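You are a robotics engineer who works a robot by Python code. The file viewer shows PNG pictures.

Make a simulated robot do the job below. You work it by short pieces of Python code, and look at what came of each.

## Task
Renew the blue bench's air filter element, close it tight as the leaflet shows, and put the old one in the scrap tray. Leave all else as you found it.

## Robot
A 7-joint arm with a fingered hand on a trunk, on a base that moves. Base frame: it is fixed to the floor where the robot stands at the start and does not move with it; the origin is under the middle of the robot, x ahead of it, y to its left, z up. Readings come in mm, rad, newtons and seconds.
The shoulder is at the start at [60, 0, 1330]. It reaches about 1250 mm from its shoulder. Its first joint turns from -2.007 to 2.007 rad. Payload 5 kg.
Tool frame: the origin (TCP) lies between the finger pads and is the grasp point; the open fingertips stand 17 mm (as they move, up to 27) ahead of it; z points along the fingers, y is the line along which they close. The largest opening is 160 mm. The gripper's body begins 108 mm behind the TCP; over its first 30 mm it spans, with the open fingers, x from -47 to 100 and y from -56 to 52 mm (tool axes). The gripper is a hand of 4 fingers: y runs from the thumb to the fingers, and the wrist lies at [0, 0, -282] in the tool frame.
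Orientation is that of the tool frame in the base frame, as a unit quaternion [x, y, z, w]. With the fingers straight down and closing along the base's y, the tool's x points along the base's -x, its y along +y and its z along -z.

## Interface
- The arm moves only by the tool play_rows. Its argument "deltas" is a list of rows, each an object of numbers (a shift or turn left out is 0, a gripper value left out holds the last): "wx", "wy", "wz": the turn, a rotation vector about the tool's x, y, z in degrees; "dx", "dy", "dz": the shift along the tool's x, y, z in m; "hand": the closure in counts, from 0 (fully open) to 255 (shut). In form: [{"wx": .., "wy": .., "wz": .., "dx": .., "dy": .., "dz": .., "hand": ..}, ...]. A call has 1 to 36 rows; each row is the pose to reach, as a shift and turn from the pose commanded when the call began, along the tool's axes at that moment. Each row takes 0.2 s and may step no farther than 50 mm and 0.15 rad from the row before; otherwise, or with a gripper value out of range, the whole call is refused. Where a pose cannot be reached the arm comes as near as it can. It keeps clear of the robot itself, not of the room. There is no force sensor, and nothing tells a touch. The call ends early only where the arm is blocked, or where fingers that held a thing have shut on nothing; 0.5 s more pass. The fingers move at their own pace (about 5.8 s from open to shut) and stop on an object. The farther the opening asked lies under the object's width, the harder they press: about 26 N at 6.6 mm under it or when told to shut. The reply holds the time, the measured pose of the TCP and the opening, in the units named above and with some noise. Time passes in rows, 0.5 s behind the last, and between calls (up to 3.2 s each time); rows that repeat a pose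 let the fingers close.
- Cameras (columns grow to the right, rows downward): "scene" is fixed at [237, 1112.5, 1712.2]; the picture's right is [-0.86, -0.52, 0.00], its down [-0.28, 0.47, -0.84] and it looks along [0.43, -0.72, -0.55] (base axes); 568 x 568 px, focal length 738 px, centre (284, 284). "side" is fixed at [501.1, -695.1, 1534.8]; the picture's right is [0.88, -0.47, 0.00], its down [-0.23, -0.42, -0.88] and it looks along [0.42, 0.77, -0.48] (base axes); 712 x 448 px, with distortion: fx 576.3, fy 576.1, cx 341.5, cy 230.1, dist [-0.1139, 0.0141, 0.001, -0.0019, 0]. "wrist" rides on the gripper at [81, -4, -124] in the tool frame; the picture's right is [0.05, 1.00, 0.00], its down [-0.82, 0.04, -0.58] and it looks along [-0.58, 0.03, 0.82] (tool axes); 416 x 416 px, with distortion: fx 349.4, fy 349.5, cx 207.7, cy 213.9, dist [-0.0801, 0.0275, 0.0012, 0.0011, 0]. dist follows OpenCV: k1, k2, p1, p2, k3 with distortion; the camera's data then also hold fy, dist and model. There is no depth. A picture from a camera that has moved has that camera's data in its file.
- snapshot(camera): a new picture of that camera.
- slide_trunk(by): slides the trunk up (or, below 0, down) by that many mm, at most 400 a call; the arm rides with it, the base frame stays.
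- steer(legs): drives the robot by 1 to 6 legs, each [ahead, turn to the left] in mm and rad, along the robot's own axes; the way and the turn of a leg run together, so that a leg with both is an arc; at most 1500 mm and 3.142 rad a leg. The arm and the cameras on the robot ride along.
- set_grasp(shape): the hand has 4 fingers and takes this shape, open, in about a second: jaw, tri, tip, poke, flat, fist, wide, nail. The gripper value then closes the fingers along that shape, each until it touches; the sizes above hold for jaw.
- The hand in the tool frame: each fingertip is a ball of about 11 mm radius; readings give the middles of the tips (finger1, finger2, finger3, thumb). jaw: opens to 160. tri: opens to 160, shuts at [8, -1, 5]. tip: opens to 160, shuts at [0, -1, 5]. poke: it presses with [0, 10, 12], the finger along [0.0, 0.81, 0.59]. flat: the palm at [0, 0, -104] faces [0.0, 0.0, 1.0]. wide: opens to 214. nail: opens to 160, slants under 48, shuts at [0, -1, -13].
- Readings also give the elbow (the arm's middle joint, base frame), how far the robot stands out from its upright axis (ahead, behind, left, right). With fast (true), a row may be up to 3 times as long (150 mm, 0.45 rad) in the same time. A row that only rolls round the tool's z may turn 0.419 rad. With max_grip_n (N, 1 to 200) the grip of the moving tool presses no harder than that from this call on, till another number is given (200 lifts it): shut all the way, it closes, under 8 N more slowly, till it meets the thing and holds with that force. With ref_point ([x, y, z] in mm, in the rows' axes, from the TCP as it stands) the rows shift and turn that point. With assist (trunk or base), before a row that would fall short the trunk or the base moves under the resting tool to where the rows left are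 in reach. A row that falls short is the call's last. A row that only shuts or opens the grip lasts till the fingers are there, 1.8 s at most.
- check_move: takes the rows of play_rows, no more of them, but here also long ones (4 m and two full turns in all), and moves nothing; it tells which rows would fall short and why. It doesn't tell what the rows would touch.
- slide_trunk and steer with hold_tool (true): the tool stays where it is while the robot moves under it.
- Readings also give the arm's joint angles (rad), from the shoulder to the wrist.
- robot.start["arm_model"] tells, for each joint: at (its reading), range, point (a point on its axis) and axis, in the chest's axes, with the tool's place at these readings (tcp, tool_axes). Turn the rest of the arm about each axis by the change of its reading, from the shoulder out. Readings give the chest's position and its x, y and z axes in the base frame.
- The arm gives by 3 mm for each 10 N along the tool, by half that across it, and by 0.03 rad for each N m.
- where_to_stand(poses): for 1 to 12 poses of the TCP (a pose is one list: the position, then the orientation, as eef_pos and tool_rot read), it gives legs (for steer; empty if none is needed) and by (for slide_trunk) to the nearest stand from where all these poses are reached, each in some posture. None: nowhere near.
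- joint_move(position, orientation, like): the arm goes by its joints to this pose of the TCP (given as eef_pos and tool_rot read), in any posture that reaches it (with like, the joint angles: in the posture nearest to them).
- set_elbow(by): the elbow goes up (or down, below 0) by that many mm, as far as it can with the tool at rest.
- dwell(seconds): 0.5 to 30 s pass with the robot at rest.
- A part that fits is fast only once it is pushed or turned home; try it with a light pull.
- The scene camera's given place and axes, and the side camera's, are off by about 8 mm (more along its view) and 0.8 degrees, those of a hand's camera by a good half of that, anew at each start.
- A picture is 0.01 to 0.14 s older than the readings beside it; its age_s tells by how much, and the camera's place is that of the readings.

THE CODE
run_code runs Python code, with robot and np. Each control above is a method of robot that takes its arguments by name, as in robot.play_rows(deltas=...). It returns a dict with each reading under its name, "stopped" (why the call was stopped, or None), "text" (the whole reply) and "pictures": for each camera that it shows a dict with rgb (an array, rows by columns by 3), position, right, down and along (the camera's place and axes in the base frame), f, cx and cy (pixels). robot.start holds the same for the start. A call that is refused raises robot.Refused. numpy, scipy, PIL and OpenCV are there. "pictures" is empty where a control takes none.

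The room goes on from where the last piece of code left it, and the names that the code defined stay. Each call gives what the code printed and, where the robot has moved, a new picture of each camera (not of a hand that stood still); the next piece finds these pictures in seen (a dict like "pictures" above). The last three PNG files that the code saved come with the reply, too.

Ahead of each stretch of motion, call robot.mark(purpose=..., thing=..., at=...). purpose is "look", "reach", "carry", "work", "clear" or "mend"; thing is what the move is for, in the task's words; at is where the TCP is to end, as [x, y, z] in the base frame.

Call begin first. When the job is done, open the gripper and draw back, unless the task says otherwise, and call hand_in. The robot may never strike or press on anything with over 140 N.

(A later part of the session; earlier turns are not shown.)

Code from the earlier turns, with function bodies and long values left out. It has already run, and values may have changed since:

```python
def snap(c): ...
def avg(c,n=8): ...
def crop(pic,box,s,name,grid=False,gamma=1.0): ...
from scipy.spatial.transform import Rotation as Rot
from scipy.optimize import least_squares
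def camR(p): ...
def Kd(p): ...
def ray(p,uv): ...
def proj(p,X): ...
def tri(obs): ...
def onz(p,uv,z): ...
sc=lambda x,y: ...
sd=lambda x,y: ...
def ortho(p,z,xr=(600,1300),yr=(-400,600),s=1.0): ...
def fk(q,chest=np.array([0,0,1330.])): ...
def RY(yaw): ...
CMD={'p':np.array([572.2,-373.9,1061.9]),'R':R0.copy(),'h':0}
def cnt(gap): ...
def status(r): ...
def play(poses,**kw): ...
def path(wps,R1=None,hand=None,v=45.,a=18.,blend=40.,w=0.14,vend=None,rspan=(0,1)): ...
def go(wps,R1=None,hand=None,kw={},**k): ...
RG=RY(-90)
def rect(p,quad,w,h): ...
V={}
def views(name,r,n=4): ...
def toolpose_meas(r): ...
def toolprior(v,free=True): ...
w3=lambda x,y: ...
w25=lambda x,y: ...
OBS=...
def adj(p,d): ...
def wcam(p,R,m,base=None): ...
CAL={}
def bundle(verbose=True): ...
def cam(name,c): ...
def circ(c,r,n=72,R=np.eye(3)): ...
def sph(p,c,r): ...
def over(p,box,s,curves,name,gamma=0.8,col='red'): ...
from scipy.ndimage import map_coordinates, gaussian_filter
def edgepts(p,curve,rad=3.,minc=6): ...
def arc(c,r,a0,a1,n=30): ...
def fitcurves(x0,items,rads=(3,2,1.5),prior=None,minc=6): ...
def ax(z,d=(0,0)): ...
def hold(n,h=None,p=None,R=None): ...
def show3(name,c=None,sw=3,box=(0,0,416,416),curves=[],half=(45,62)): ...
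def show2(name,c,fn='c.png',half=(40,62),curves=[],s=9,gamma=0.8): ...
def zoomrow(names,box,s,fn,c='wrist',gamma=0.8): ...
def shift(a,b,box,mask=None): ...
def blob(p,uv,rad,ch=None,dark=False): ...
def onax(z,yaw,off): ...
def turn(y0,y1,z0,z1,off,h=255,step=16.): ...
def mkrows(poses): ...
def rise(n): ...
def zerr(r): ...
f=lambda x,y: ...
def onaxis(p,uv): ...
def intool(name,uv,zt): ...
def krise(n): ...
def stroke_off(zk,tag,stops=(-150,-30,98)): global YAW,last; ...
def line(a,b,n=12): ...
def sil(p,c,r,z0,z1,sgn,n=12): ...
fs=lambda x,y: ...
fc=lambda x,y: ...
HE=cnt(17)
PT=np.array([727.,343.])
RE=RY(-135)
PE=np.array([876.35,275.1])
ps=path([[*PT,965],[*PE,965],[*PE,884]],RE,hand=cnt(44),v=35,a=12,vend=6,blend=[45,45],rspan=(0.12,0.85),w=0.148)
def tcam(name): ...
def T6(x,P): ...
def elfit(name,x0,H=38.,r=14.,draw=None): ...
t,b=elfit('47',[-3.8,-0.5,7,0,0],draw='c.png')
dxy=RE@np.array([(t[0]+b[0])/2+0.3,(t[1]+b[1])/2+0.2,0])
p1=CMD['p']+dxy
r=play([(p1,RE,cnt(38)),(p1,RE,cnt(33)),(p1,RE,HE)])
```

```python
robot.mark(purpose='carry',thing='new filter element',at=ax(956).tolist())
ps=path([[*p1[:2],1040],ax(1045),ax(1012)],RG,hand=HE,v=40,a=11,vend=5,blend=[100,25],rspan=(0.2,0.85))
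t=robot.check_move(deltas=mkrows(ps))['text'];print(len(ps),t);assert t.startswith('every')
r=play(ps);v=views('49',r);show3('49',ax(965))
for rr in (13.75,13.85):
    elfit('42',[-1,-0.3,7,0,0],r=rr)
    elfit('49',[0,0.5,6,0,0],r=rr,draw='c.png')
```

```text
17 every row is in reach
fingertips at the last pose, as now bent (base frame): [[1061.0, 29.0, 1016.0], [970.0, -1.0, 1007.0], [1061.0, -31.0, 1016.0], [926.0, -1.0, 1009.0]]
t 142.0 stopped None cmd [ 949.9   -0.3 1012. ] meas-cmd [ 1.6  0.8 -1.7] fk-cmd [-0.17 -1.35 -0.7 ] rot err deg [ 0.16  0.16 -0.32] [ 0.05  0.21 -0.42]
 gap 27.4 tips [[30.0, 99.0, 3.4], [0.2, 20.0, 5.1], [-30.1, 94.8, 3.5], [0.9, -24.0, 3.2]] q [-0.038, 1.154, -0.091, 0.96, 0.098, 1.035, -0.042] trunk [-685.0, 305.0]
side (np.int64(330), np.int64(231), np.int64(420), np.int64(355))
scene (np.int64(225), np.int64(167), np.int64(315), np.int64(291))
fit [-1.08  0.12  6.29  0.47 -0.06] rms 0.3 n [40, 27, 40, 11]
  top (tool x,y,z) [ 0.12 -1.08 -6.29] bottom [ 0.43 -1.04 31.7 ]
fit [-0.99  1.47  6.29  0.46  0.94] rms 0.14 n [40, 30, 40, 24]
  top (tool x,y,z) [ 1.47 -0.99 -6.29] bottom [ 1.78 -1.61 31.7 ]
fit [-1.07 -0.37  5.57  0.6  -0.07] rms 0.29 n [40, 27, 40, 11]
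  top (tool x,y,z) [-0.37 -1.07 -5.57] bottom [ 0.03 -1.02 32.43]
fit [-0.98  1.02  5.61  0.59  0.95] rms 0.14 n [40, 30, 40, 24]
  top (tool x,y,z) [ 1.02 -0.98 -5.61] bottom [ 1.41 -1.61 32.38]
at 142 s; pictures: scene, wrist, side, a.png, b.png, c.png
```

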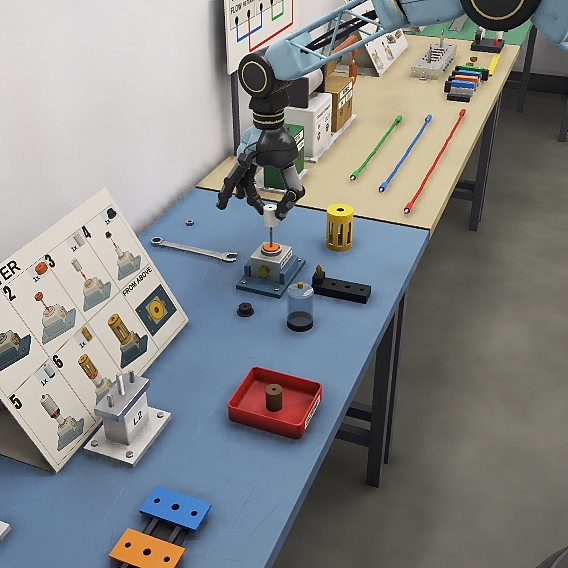

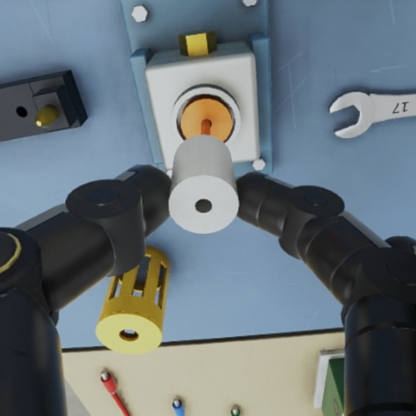

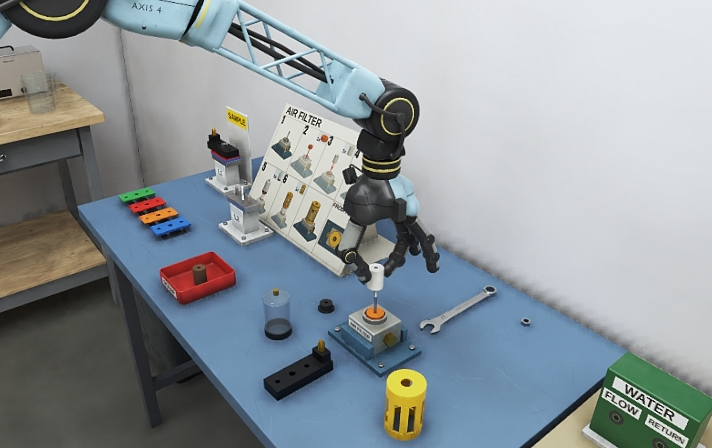

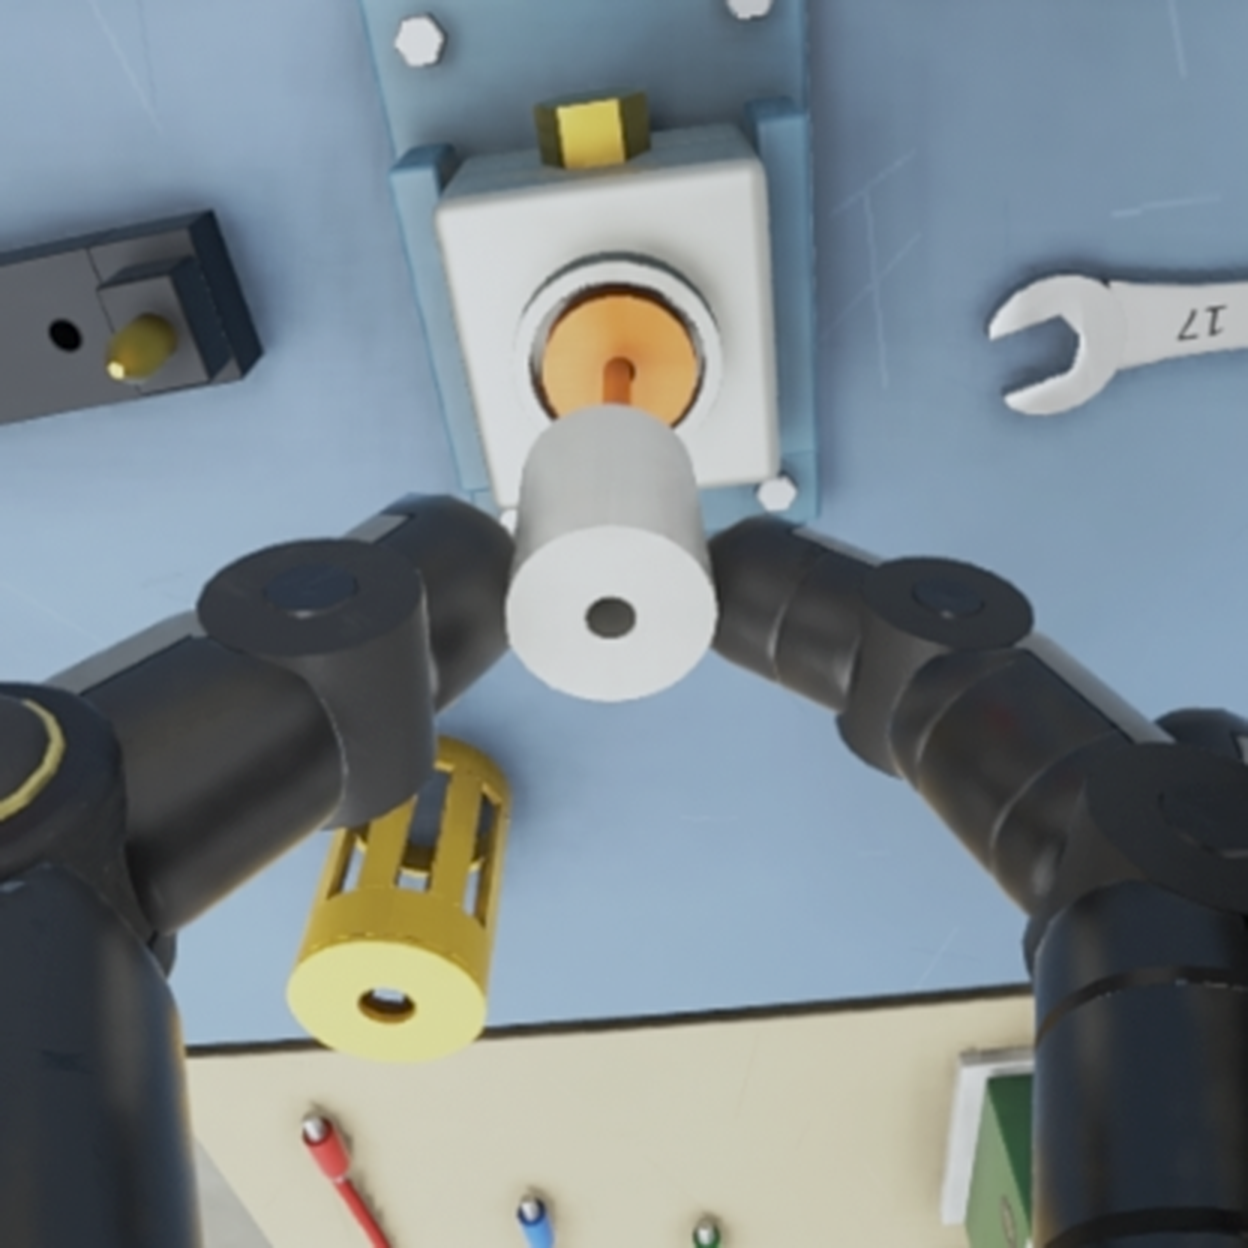

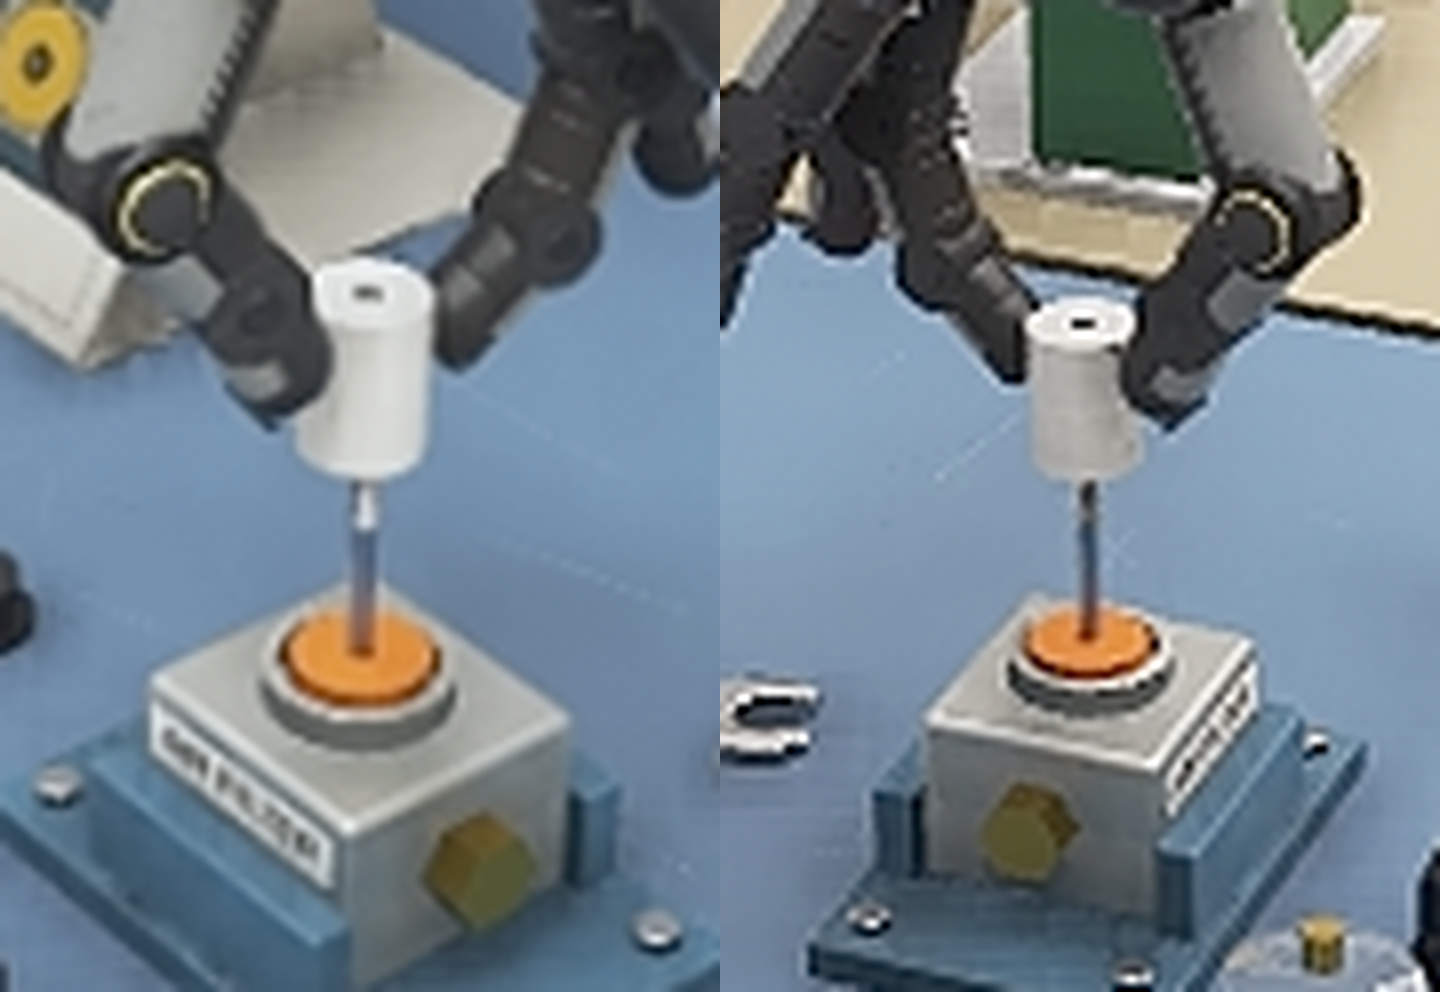

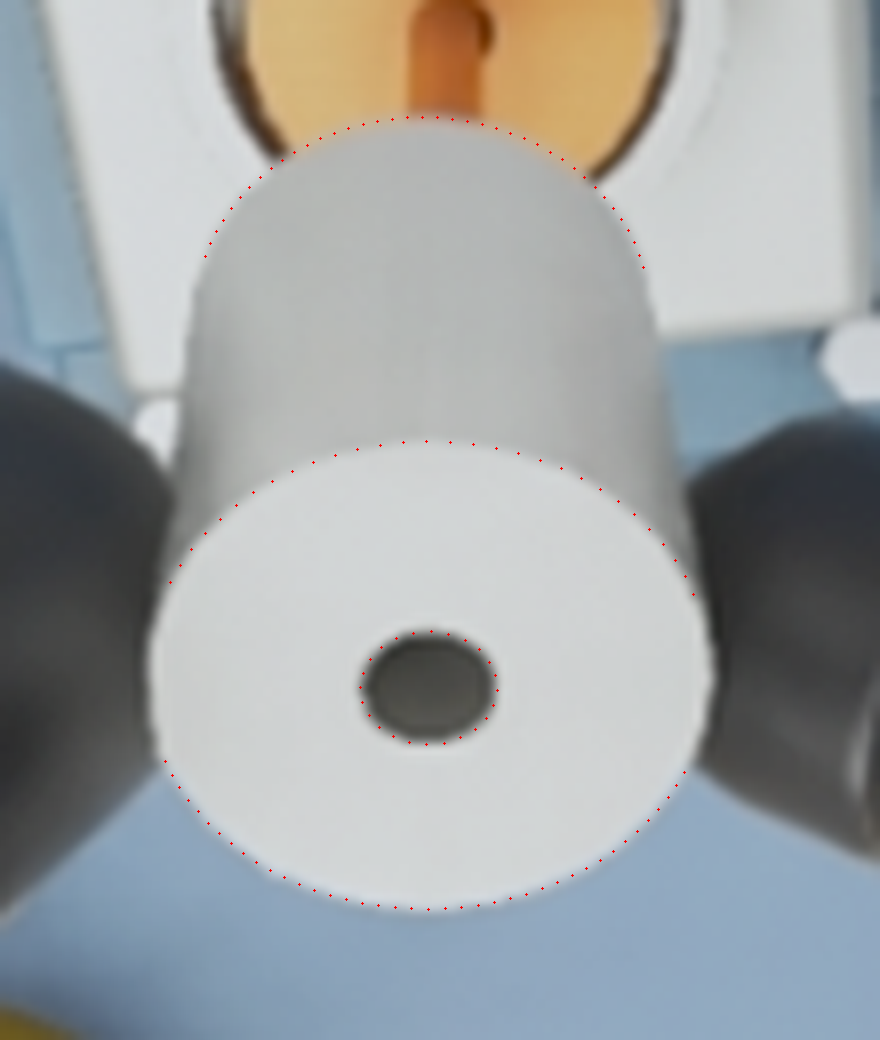

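```python
def addobs(k,**d):
    for n,uv in d.items(): OBS.setdefault(n,{})[k]=w3(*uv)
addobs('42',sFL=(365,62),rod=(609,667),ghole=(347,1185))
addobs('44',sFL=(422,32),sBR=(778,486),pin=(118,362),h1=(66,328),ghole=(389,997),red=(314,1110),blue=(531,1197),green=(708,1219))
addobs('49',sFL=(419,41),sBR=(776,493),pin=(117,370),h1=(65,335),ghole=(387,1004),red=(313,1118),blue=(530,1204),green=(707,1226))
addobs('32',sFL=(392,51),pin=(48,425),ghole=(362,1100));addobs('7',ghole=(362,1094));addobs('8',ghole=(357,1110));addobs('9',ghole=(358,1106))
addobs('40',sFL=(481,977),sBL=(884,943))
OBS['rod'].update({'side':(343+393/12,257+400/12),'scene':(239+(1152-768)/12,193+408/12)})
bundle(False);print(CAL['X']['rod'],CAL['X']['knob'])
res={}
for k,x0 in [('42',[-1,0,6,0,0]),('44',[1,-.5,7,0,1]),('49',[-1,1.4,6,0,1])]:
    t,b=elfit(k,x0,r=13.75);p,R=CAL['T'][k];res[k]=(p+R@t,p+R@b);print(k,'hand-cmd',p-V[k]['cmd']['p'],'top',p+R@t,'bottom',p+R@b)
for k in ['42','44','49']:
    d,s=cam(k,'side'),cam(k,'scene');zb=res[k][1][2];it=[]
    for q in (d,s):
        for sg in (1,-1): it.append((q,lambda x,q=q,sg=sg:sil(q,x,x[2],zb+(12 if k=='42' else 1),zb+(25 if k=='42' else 6),sg)))
    fitcurves([*res[k][1][:2],13.8],it,rads=(1.5,1,1))
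```

```text
scene [ -6.41 -10.06   4.9 ] [ 0.97 -0.21  0.38] +- [3.18 2.61 3.29] [0.09 0.11 0.1 ]
side [-1.8   4.3   4.33] [-0.03 -0.13 -0.68] +- [2.55 2.51 2.7 ] [0.14 0.13 0.14]
mount [-4.69  1.57  4.56] [-0.12  0.23  0.75] +- [0.3  0.2  0.98] [0.04 0.07 0.08]
[950.01  -0.73 971.4 ] [949.9   -0.32 977.46]
fit [-1.08 -0.03  6.18  0.49 -0.04] rms 0.3 n [40, 27, 40, 11]
  top (tool x,y,z) [-0.03 -1.08 -6.18] bottom [ 0.3  -1.05 31.82]
42 hand-cmd [ 0.95 -0.69  0.3 ] top [950.06  -1.2  961.98] bottom [950.09  -0.97 923.98]
fit [ 1.02 -0.48  7.17  0.26  1.36] rms 0.15 n [40, 30, 39, 24]
  top (tool x,y,z) [-0.48  1.02 -7.17] bottom [-0.31  0.12 30.81]
44 hand-cmd [ 0.22 -1.14  0.19] top [ 950.84   -2.11 1019.36] bottom [949.94  -2.02 981.38]
fit [-0.99  1.33  6.18  0.48  0.96] rms 0.15 n [40, 30, 40, 24]
  top (tool x,y,z) [ 1.33 -0.99 -6.18] bottom [ 1.65 -1.63 31.81]
49 hand-cmd [ 0.96 -0.38 -0.72] top [ 949.9     0.64 1017.47] bottom [949.13   1.05 979.48]
fit [950.21  -0.32  14.  ] rms 0.1 n [12, 12, 12, 12]
fit [949.91  -1.38  14.  ] rms 0.07 n [12, 12, 12, 12]
fit [948.75   0.61  13.98] rms 0.17 n [12, 12, 8, 12]
at 142 s; pictures: none, as the robot has not moved
```

```python
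c0=CMD['p'][:2]+[1.1,-1.6]
r=play([([*c0,1009],RG,HE),([*c0,1006],RG,HE)]);v=views('50',r)
def track(k0,k1,names,half=9):
    c0_,c1_=cam(k0,'wrist'),cam(k1,'wrist')
    for n in names:
        if k0 not in OBS[n]: continue
        u0=np.array(OBS[n][k0]);u1=u0+proj(c1_,CAL['X'][n])[0]-proj(c0_,CAL['X'][n])[0]
        sc_=np.linalg.norm(CAL['X'][n]-c0_['position'])/np.linalg.norm(CAL['X'][n]-c1_['position'])
        if min(u1)<half or max(u1)>416-half: continue
        yy,xx=np.mgrid[-half:half+1,-half:half+1]
        A=gaussian_filter(V[k0]['wrist']['rgb'].astype(float),(.7,.7,0));B=gaussian_filter(V[k1]['wrist']['rgb'].astype(float),(.7,.7,0))
        g=lambda I,u,s:np.stack([map_coordinates(I[...,c],[yy*s+u[1]-.5,xx*s+u[0]-.5],order=1,mode='nearest') for c in range(3)],-1)
        ref=g(A,u0,1);s=least_squares(lambda x:(g(B,u1+x[:2],sc_)*x[2]+x[3]-ref).ravel(),[0,0,1,0],loss='soft_l1',f_scale=5)
        e=np.sqrt(np.mean(s.fun**2))
        if e<10: OBS[n][k1]=tuple(u1+s.x[:2])
        print(n,s.x[:2],round(e,1),end='; ')
    print()
def pnp(k):
    names=[n for n in OBS if k in OBS[n] and n in CAL['X']];X=np.array([CAL['X'][n] for n in names]);uv=np.array([OBS[n][k] for n in names]);p,R=toolprior(V[k])[:2]
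    P=lambda d:(p+d[:3],Rot.from_rotvec(d[3:]).as_matrix()@R);sig=np.array([.45]*3+[.0012]*3)
    s=least_squares(lambda d:np.r_[d/sig,((proj(wcam(*P(d),CAL['m']),X)-uv)/0.3).ravel()],np.zeros(6),x_scale=sig)
    CAL['T'][k]=P(s.x);CAL['C'][k]=wcam(*P(s.x),CAL['m'],V[k]['wrist']);print(k,'hand',CAL['T'][k][0],'hand-cmd',CAL['T'][k][0]-V[k]['cmd']['p'],len(names));return CAL['T'][k]
ST=['sFL','sBR','pin','h1','ghole','red','blue','green']
track('49','50',ST);p,R=pnp('50');t,b=elfit('50',[-1,1.4,6,0,1],r=13.75);print('bottom',p+R@b)
d,s=cam('50','side'),cam('50','scene');zb=(p+R@b)[2]
fitcurves([950,-.5,14],[(q,lambda x,q=q,sg=sg:sil(q,x,x[2],zb+1,zb+6,sg)) for q in (d,s) for sg in (1,-1)],rads=(1.5,1,1))
show2('50',ax(975),half=(25,35),s=14)
```

```text
t 142.9 stopped None cmd [ 951.    -1.9 1006. ] meas-cmd [-0.5  0.4 -1. ] fk-cmd [-0.53  0.64 -0.23] rot err deg [ 0.16  0.16 -0.32] [ 0.13  0.16 -0.3 ]
 gap 27.4 tips [[30.0, 99.0, 3.4], [0.2, 20.0, 5.1], [-30.1, 94.8, 3.5], [0.9, -24.0, 3.2]] q [-0.037, 1.162, -0.089, 0.956, 0.098, 1.03, -0.044] trunk [-685.0, 305.0]
sFL [-1.7 -0.8] 4.3; sBR [-1.19 -0.72] 8.9; pin [-1.96 -0.31] 2.8; h1 [-1.72 -0.22] 0.8; ghole [-1.19  0.13] 5.7; red [-0.63  0.34] 3.0; blue [-0.4  0.4] 4.6; 
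50 hand [ 951.42   -2.48 1005.26] hand-cmd [ 0.42 -0.58 -0.74] 7
fit [-0.99  1.35  6.2   0.49  0.96] rms 0.14 n [40, 30, 40, 24]
  top (tool x,y,z) [ 1.35 -0.99 -6.2 ] bottom [ 1.67 -1.63 31.79]
bottom [949.72  -0.71 973.48]
fit [950.41  -0.61  13.61] rms 0.3 n [12, 12, 8, 12]
side (350, 253, 400, 323)
scene (245, 190, 295, 260)
at 143 s; pictures: scene, wrist, side, c.png
```

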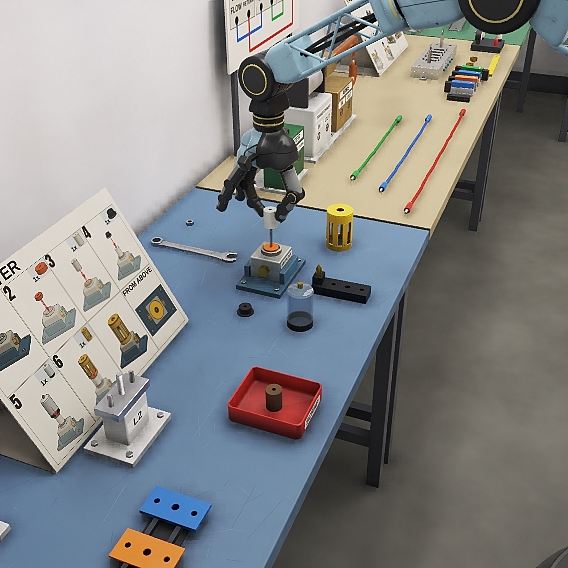

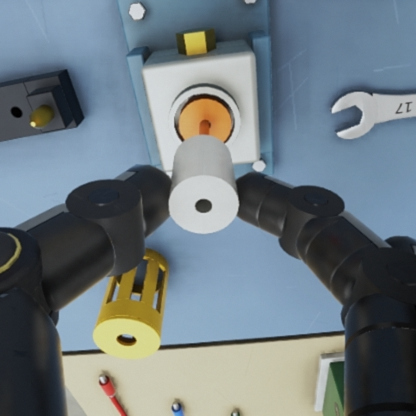

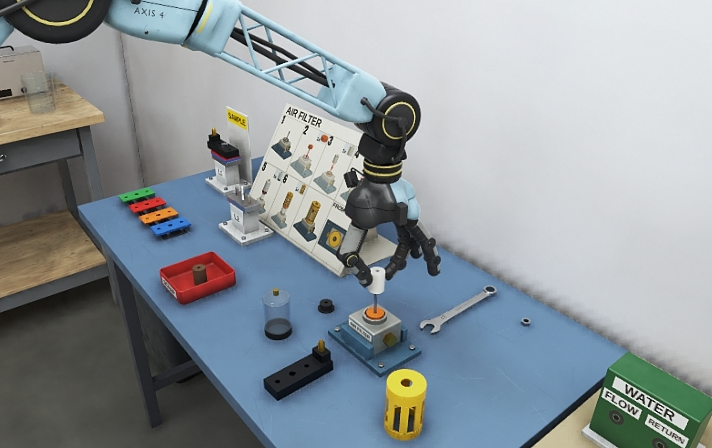

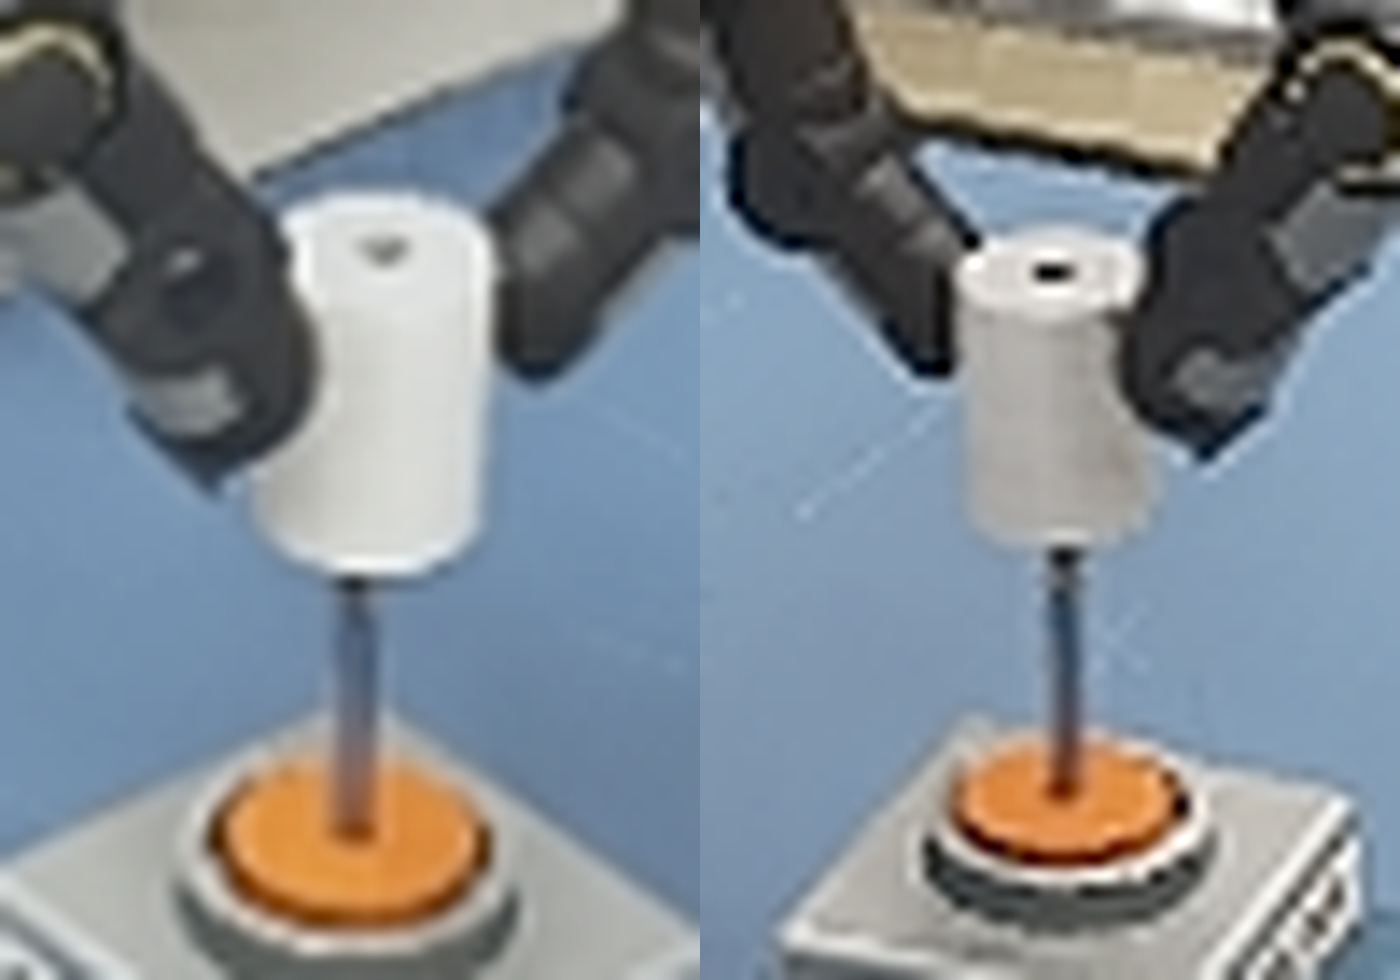

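```python
r=play([([*c0,z],RG,HE) for z in (1004.5,1003,1001,999,997)]);v=views('51',r);e=toolprior(v)[0][2]-997;t,b=elfit('51',[-1,1.4,6,0,1],r=13.75);print(e);last='51'
if e<1.2 and abs(t[2]+6.2)<1.2:
    ps=path([[c0[0]-0.3,c0[1],955.3]],hand=HE,v=9,a=4,vend=2.5)
    r=play(ps);v=views('52',r);print(toolprior(v)[0]);elfit('52',[-1,1.4,6,0,1],r=13.75);last='52'
show3(last,ax(950))
```

```text
t 144.2 stopped None cmd [951.   -1.9 997. ] meas-cmd [ 0.7 -0.4 -0.6] fk-cmd [0.48 0.69 0.5 ] rot err deg [ 0.16  0.16 -0.32] [ 0.09  0.16 -0.26]
 gap 27.4 tips [[30.0, 99.0, 3.4], [0.2, 20.0, 5.1], [-30.1, 94.8, 3.5], [0.9, -24.0, 3.2]] q [-0.037, 1.175, -0.089, 0.948, 0.098, 1.025, -0.044] trunk [-685.0, 305.0]
fit [-1.    1.37  6.25  0.51  0.99] rms 0.14 n [40, 30, 39, 24]
  top (tool x,y,z) [ 1.37 -1.   -6.25] bottom [ 1.71 -1.65 31.74]
0.15985516641251252
t 146.2 stopped None cmd [950.7  -1.9 955.3] meas-cmd [1.3 1.3 0.8] fk-cmd [1.53 0.28 1.33] rot err deg [ 0.16  0.16 -0.32] [ 0.03 -0.   -0.23]
 gap 27.3 tips [[30.0, 99.0, 3.4], [0.2, 20.0, 5.1], [-30.1, 94.8, 3.5], [0.2, -24.8, 2.8]] q [-0.035, 1.229, -0.086, 0.93, 0.098, 0.986, -0.044] trunk [-685.0, 305.0]
[951.81  -1.75 956.44]
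fit [-1.18  1.46  6.5   0.36  0.48] rms 0.18 n [40, 30, 40, 19]
  top (tool x,y,z) [ 1.46 -1.18 -6.5 ] bottom [ 1.69 -1.5  31.5 ]
side (np.int64(330), np.int64(238), np.int64(420), np.int64(362))
scene (np.int64(226), np.int64(173), np.int64(316), np.int64(297))
at 146 s; pictures: scene, wrist, side, a.png, b.png
```

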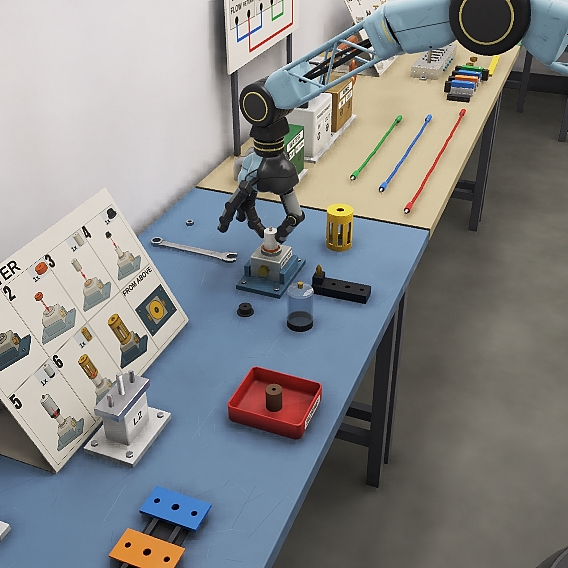

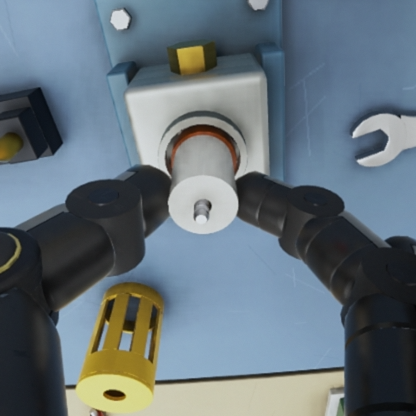

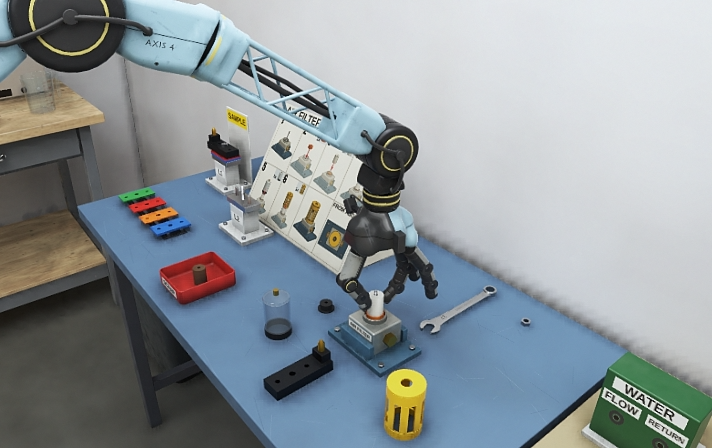

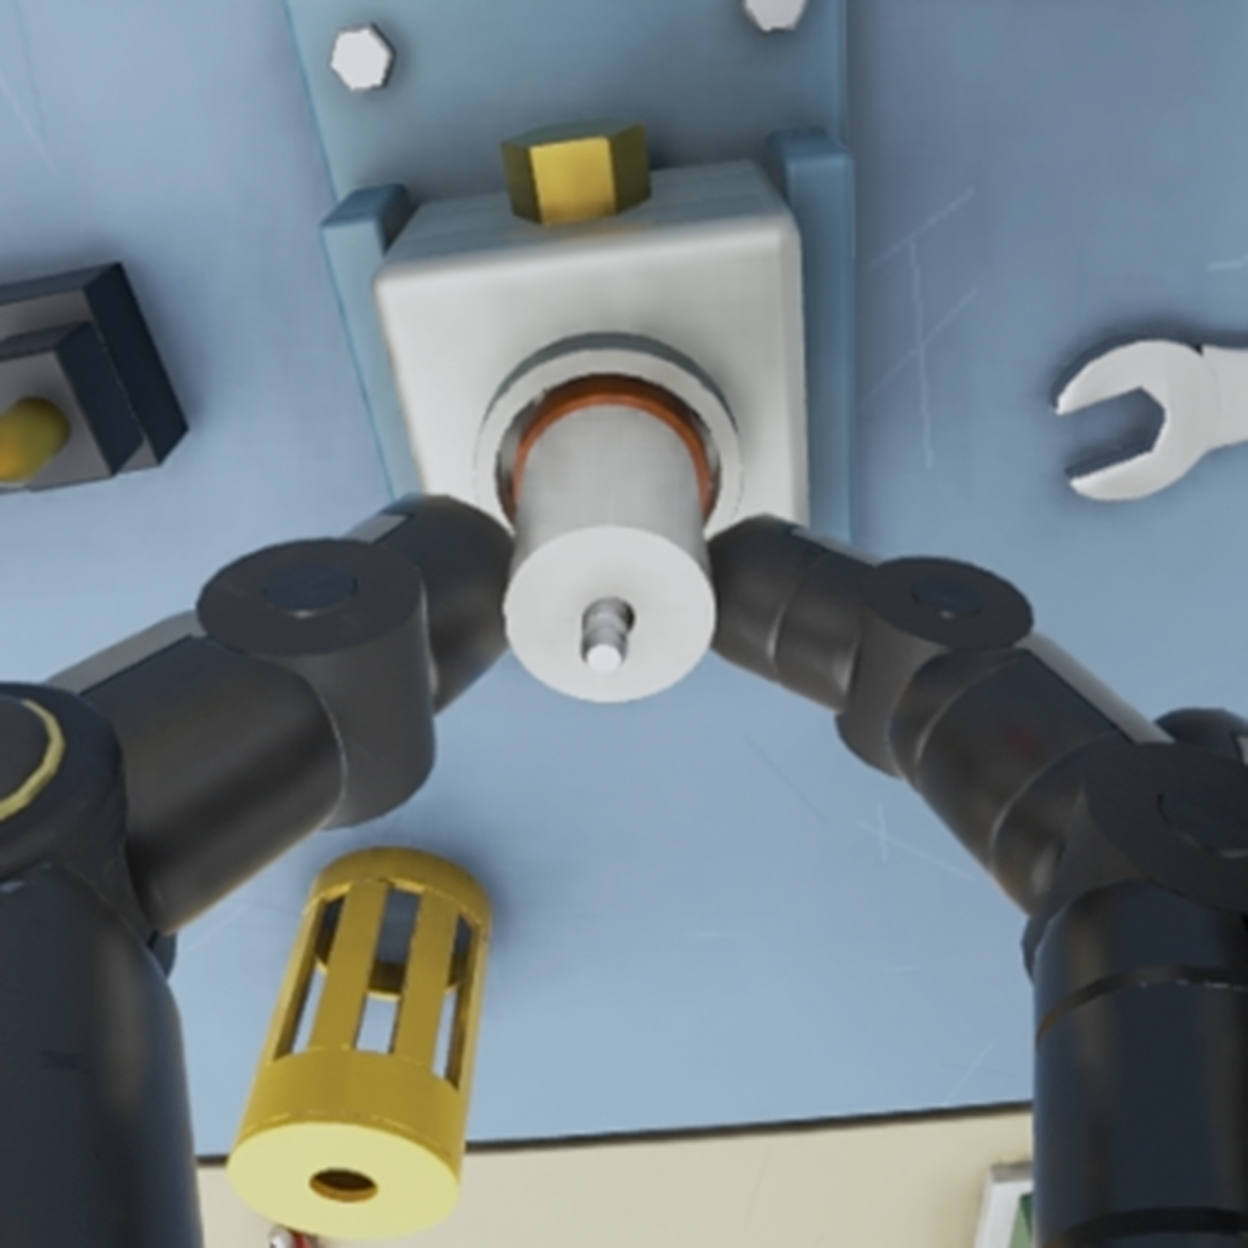

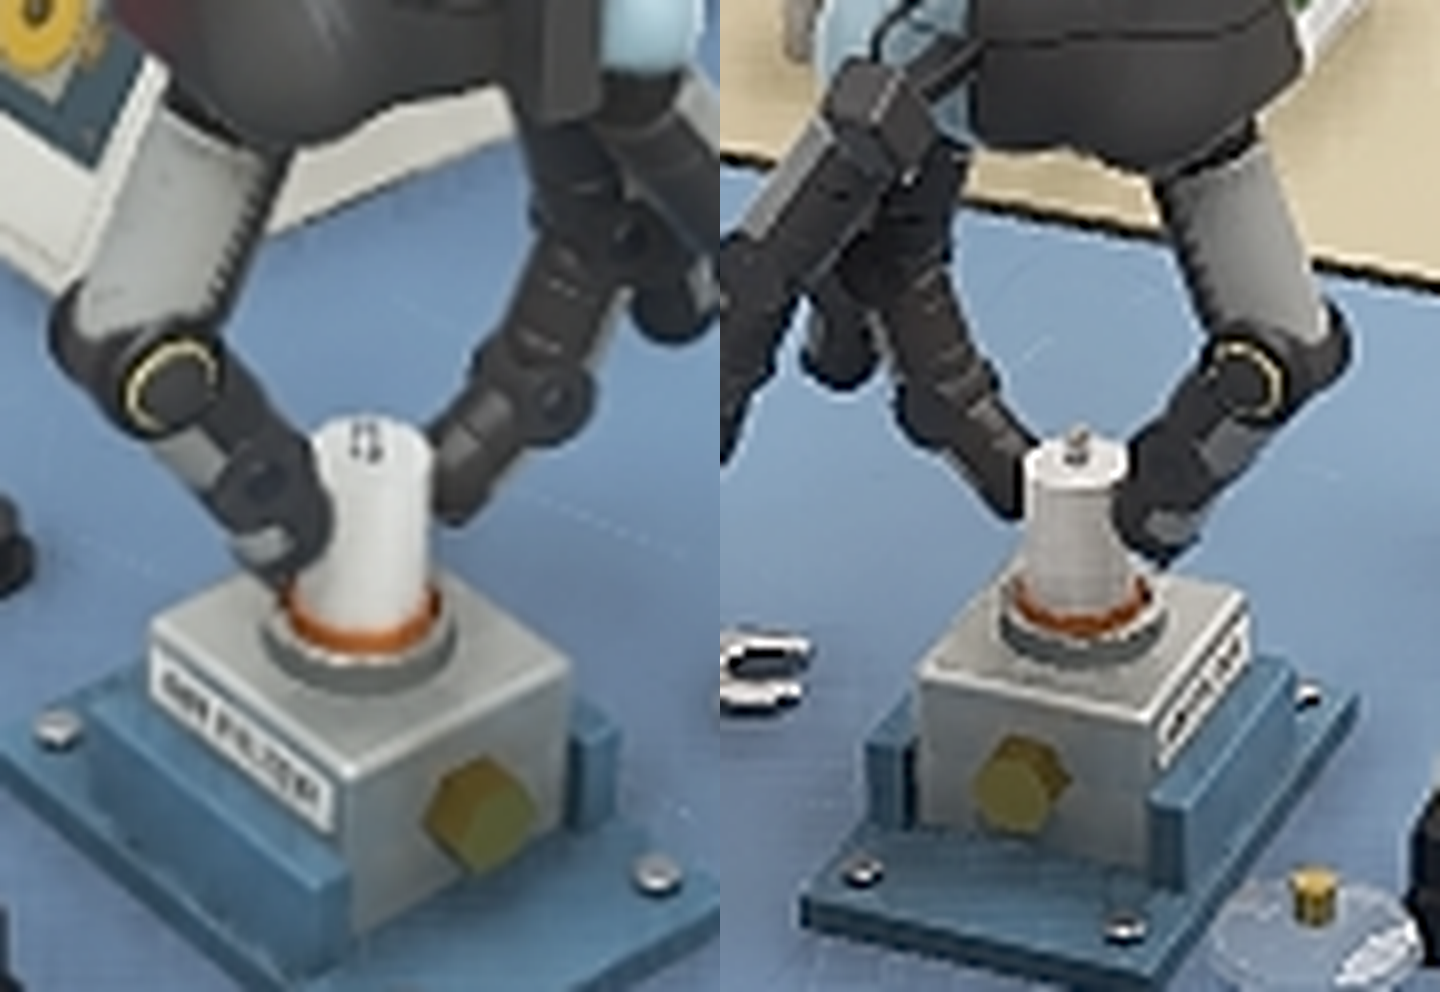

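```python
def knfit(name,x0,draw=None,rt=12.5,rf=17.0,H=15.0,open_=False):
    q=tcam(name)
    it=[(q,lambda x:T6(x,arc([0,0,0],rt,220,320,30))),(q,lambda x:T6(x,arc([0,0,0],rt,40,140,30))),(q,lambda x:T6(x,arc([0,0,-H],rf,25,155,40))),(q,lambda x:T6(x,arc([0,0,0],3.15,0,345,24)))]
    x=fitcurves(x0,it,rads=(3,2,1.5),minc=2.5,prior=[5,5,5,3,3])
    b=T6(x,np.array([[0,0,-H]]))[0];print('  top (tool x,y,z)',RG.T@x[:3],'bottom',RG.T@b)
    if draw: over(q,(155,135,255,235),9,[f(x) for _,f in it],draw,gamma=0.5)
    return RG.T@x[:3],RG.T@b
for k in ['29','30']:
    p,R=CAL['T'][k] if k in CAL['T'] else toolprior(V[k])[:2];print(k,'expected',R.T@(ax(978.4)-p));knfit(k,[-.3,0,-1,0,0])
t,b=knfit('41',[0,0,-1.5,0,0]);p,R=toolprior(V['41'])[:2];print(p+R@t,CAL['T']['40'][0])
PK2=(CAL['T']['40'][0]+CAL['T']['40'][1]@t)[:2];print(PK2)
robot.mark(purpose='clear',thing='new filter element',at=ax(1000).tolist())
r=play(hold(1,cnt(44)));v=views('53',r);assert r['finger_gap']>38
robot.mark(purpose='reach',thing='black knob',at=[*PK2,869])
ps=path([[*CMD['p'][:2],1015],[*PK2,1010],[*PK2,872]],RY(0),hand=cnt(44),v=36,a=12,vend=6,blend=[28,55],rspan=(0.06,0.78),w=0.148)
t=robot.check_move(deltas=mkrows(ps))['text'];print(len(ps),t);assert t.startswith('every')
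r=play(ps);v=views('54',r);show3('54',[*PK2,880]);knfit('54',[0,0,-4.5,0,0],draw='c.png');print(toolprior(v)[0])
```

```text
29 expected [-0.36 -0.26  1.67]
fit [-0.37 -0.7  -2.48 -1.37  0.43] rms 0.13 n [30, 30, 40, 24]
  top (tool x,y,z) [-0.7  -0.37  2.48] bottom [-1.06 -0.49 17.48]
30 expected [ 0.66 -0.25  0.08]
fit [-0.56 -0.66 -1.06 -1.24 -0.05] rms 0.14 n [30, 30, 37, 24]
  top (tool x,y,z) [-0.66 -0.56  1.06] bottom [-0.98 -0.55 16.05]
fit [-0.05 -0.55 -2.94 -1.45 -0.07] rms 0.15 n [30, 30, 40, 24]
  top (tool x,y,z) [-0.55 -0.05  2.94] bottom [-0.93 -0.03 17.93]
[925.48 138.85 865.87] [926.39 139.13 869.02]
[926.34 138.57]
t 147.9 stopped None cmd [950.7  -1.9 955.3] meas-cmd [ 1.3  0.2 -0.5] fk-cmd [1.53 0.28 1.33] rot err deg [ 0.16  0.16 -0.32] [ 0.03 -0.   -0.23]
 gap 44.2 tips [[29.9, 123.9, -14.0], [-0.2, 32.3, 6.2], [-30.0, 125.3, -15.0], [-0.2, -34.5, 4.0]] q [-0.035, 1.229, -0.086, 0.93, 0.098, 0.986, -0.044] trunk [-685.0, 305.0]
18 every row is in reach
fingertips at the last pose, as now bent (base frame): [[897.0, 262.0, 886.0], [927.0, 170.0, 866.0], [957.0, 262.0, 887.0], [927.0, 103.0, 868.0]]
t 151.8 stopped None cmd [926.34 138.57 872.  ] meas-cmd [ 1.86 -0.67 -0.6 ] fk-cmd [ 0.67 -0.11  0.48] rot err deg [-0.11  0.11  0.  ] [-0.17 -0.05  0.04]
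 gap 44.1 tips [[30.0, 125.2, -14.6], [-0.2, 32.3, 6.2], [-30.0, 125.3, -15.0], [-0.2, -34.5, 4.0]] q [-0.066, 1.328, 0.211, 0.939, -0.267, 0.897, -1.285] trunk [-685.0, 305.0]
side (np.int64(281), np.int64(234), np.int64(371), np.int64(358))
scene (np.int64(199), np.int64(238), np.int64(289), np.int64(362))
fit [ 0.55  6.88  4.86 -5.52 -1.25] rms 0.48 n [22, 9, 19, 3]
  top (tool x,y,z) [ 6.88  0.55 -4.86] bottom [ 5.43  0.88 10.07]
[927.87 138.11 872.17]
at 152 s; pictures: scene, wrist, side, a.png, b.png, c.png
```

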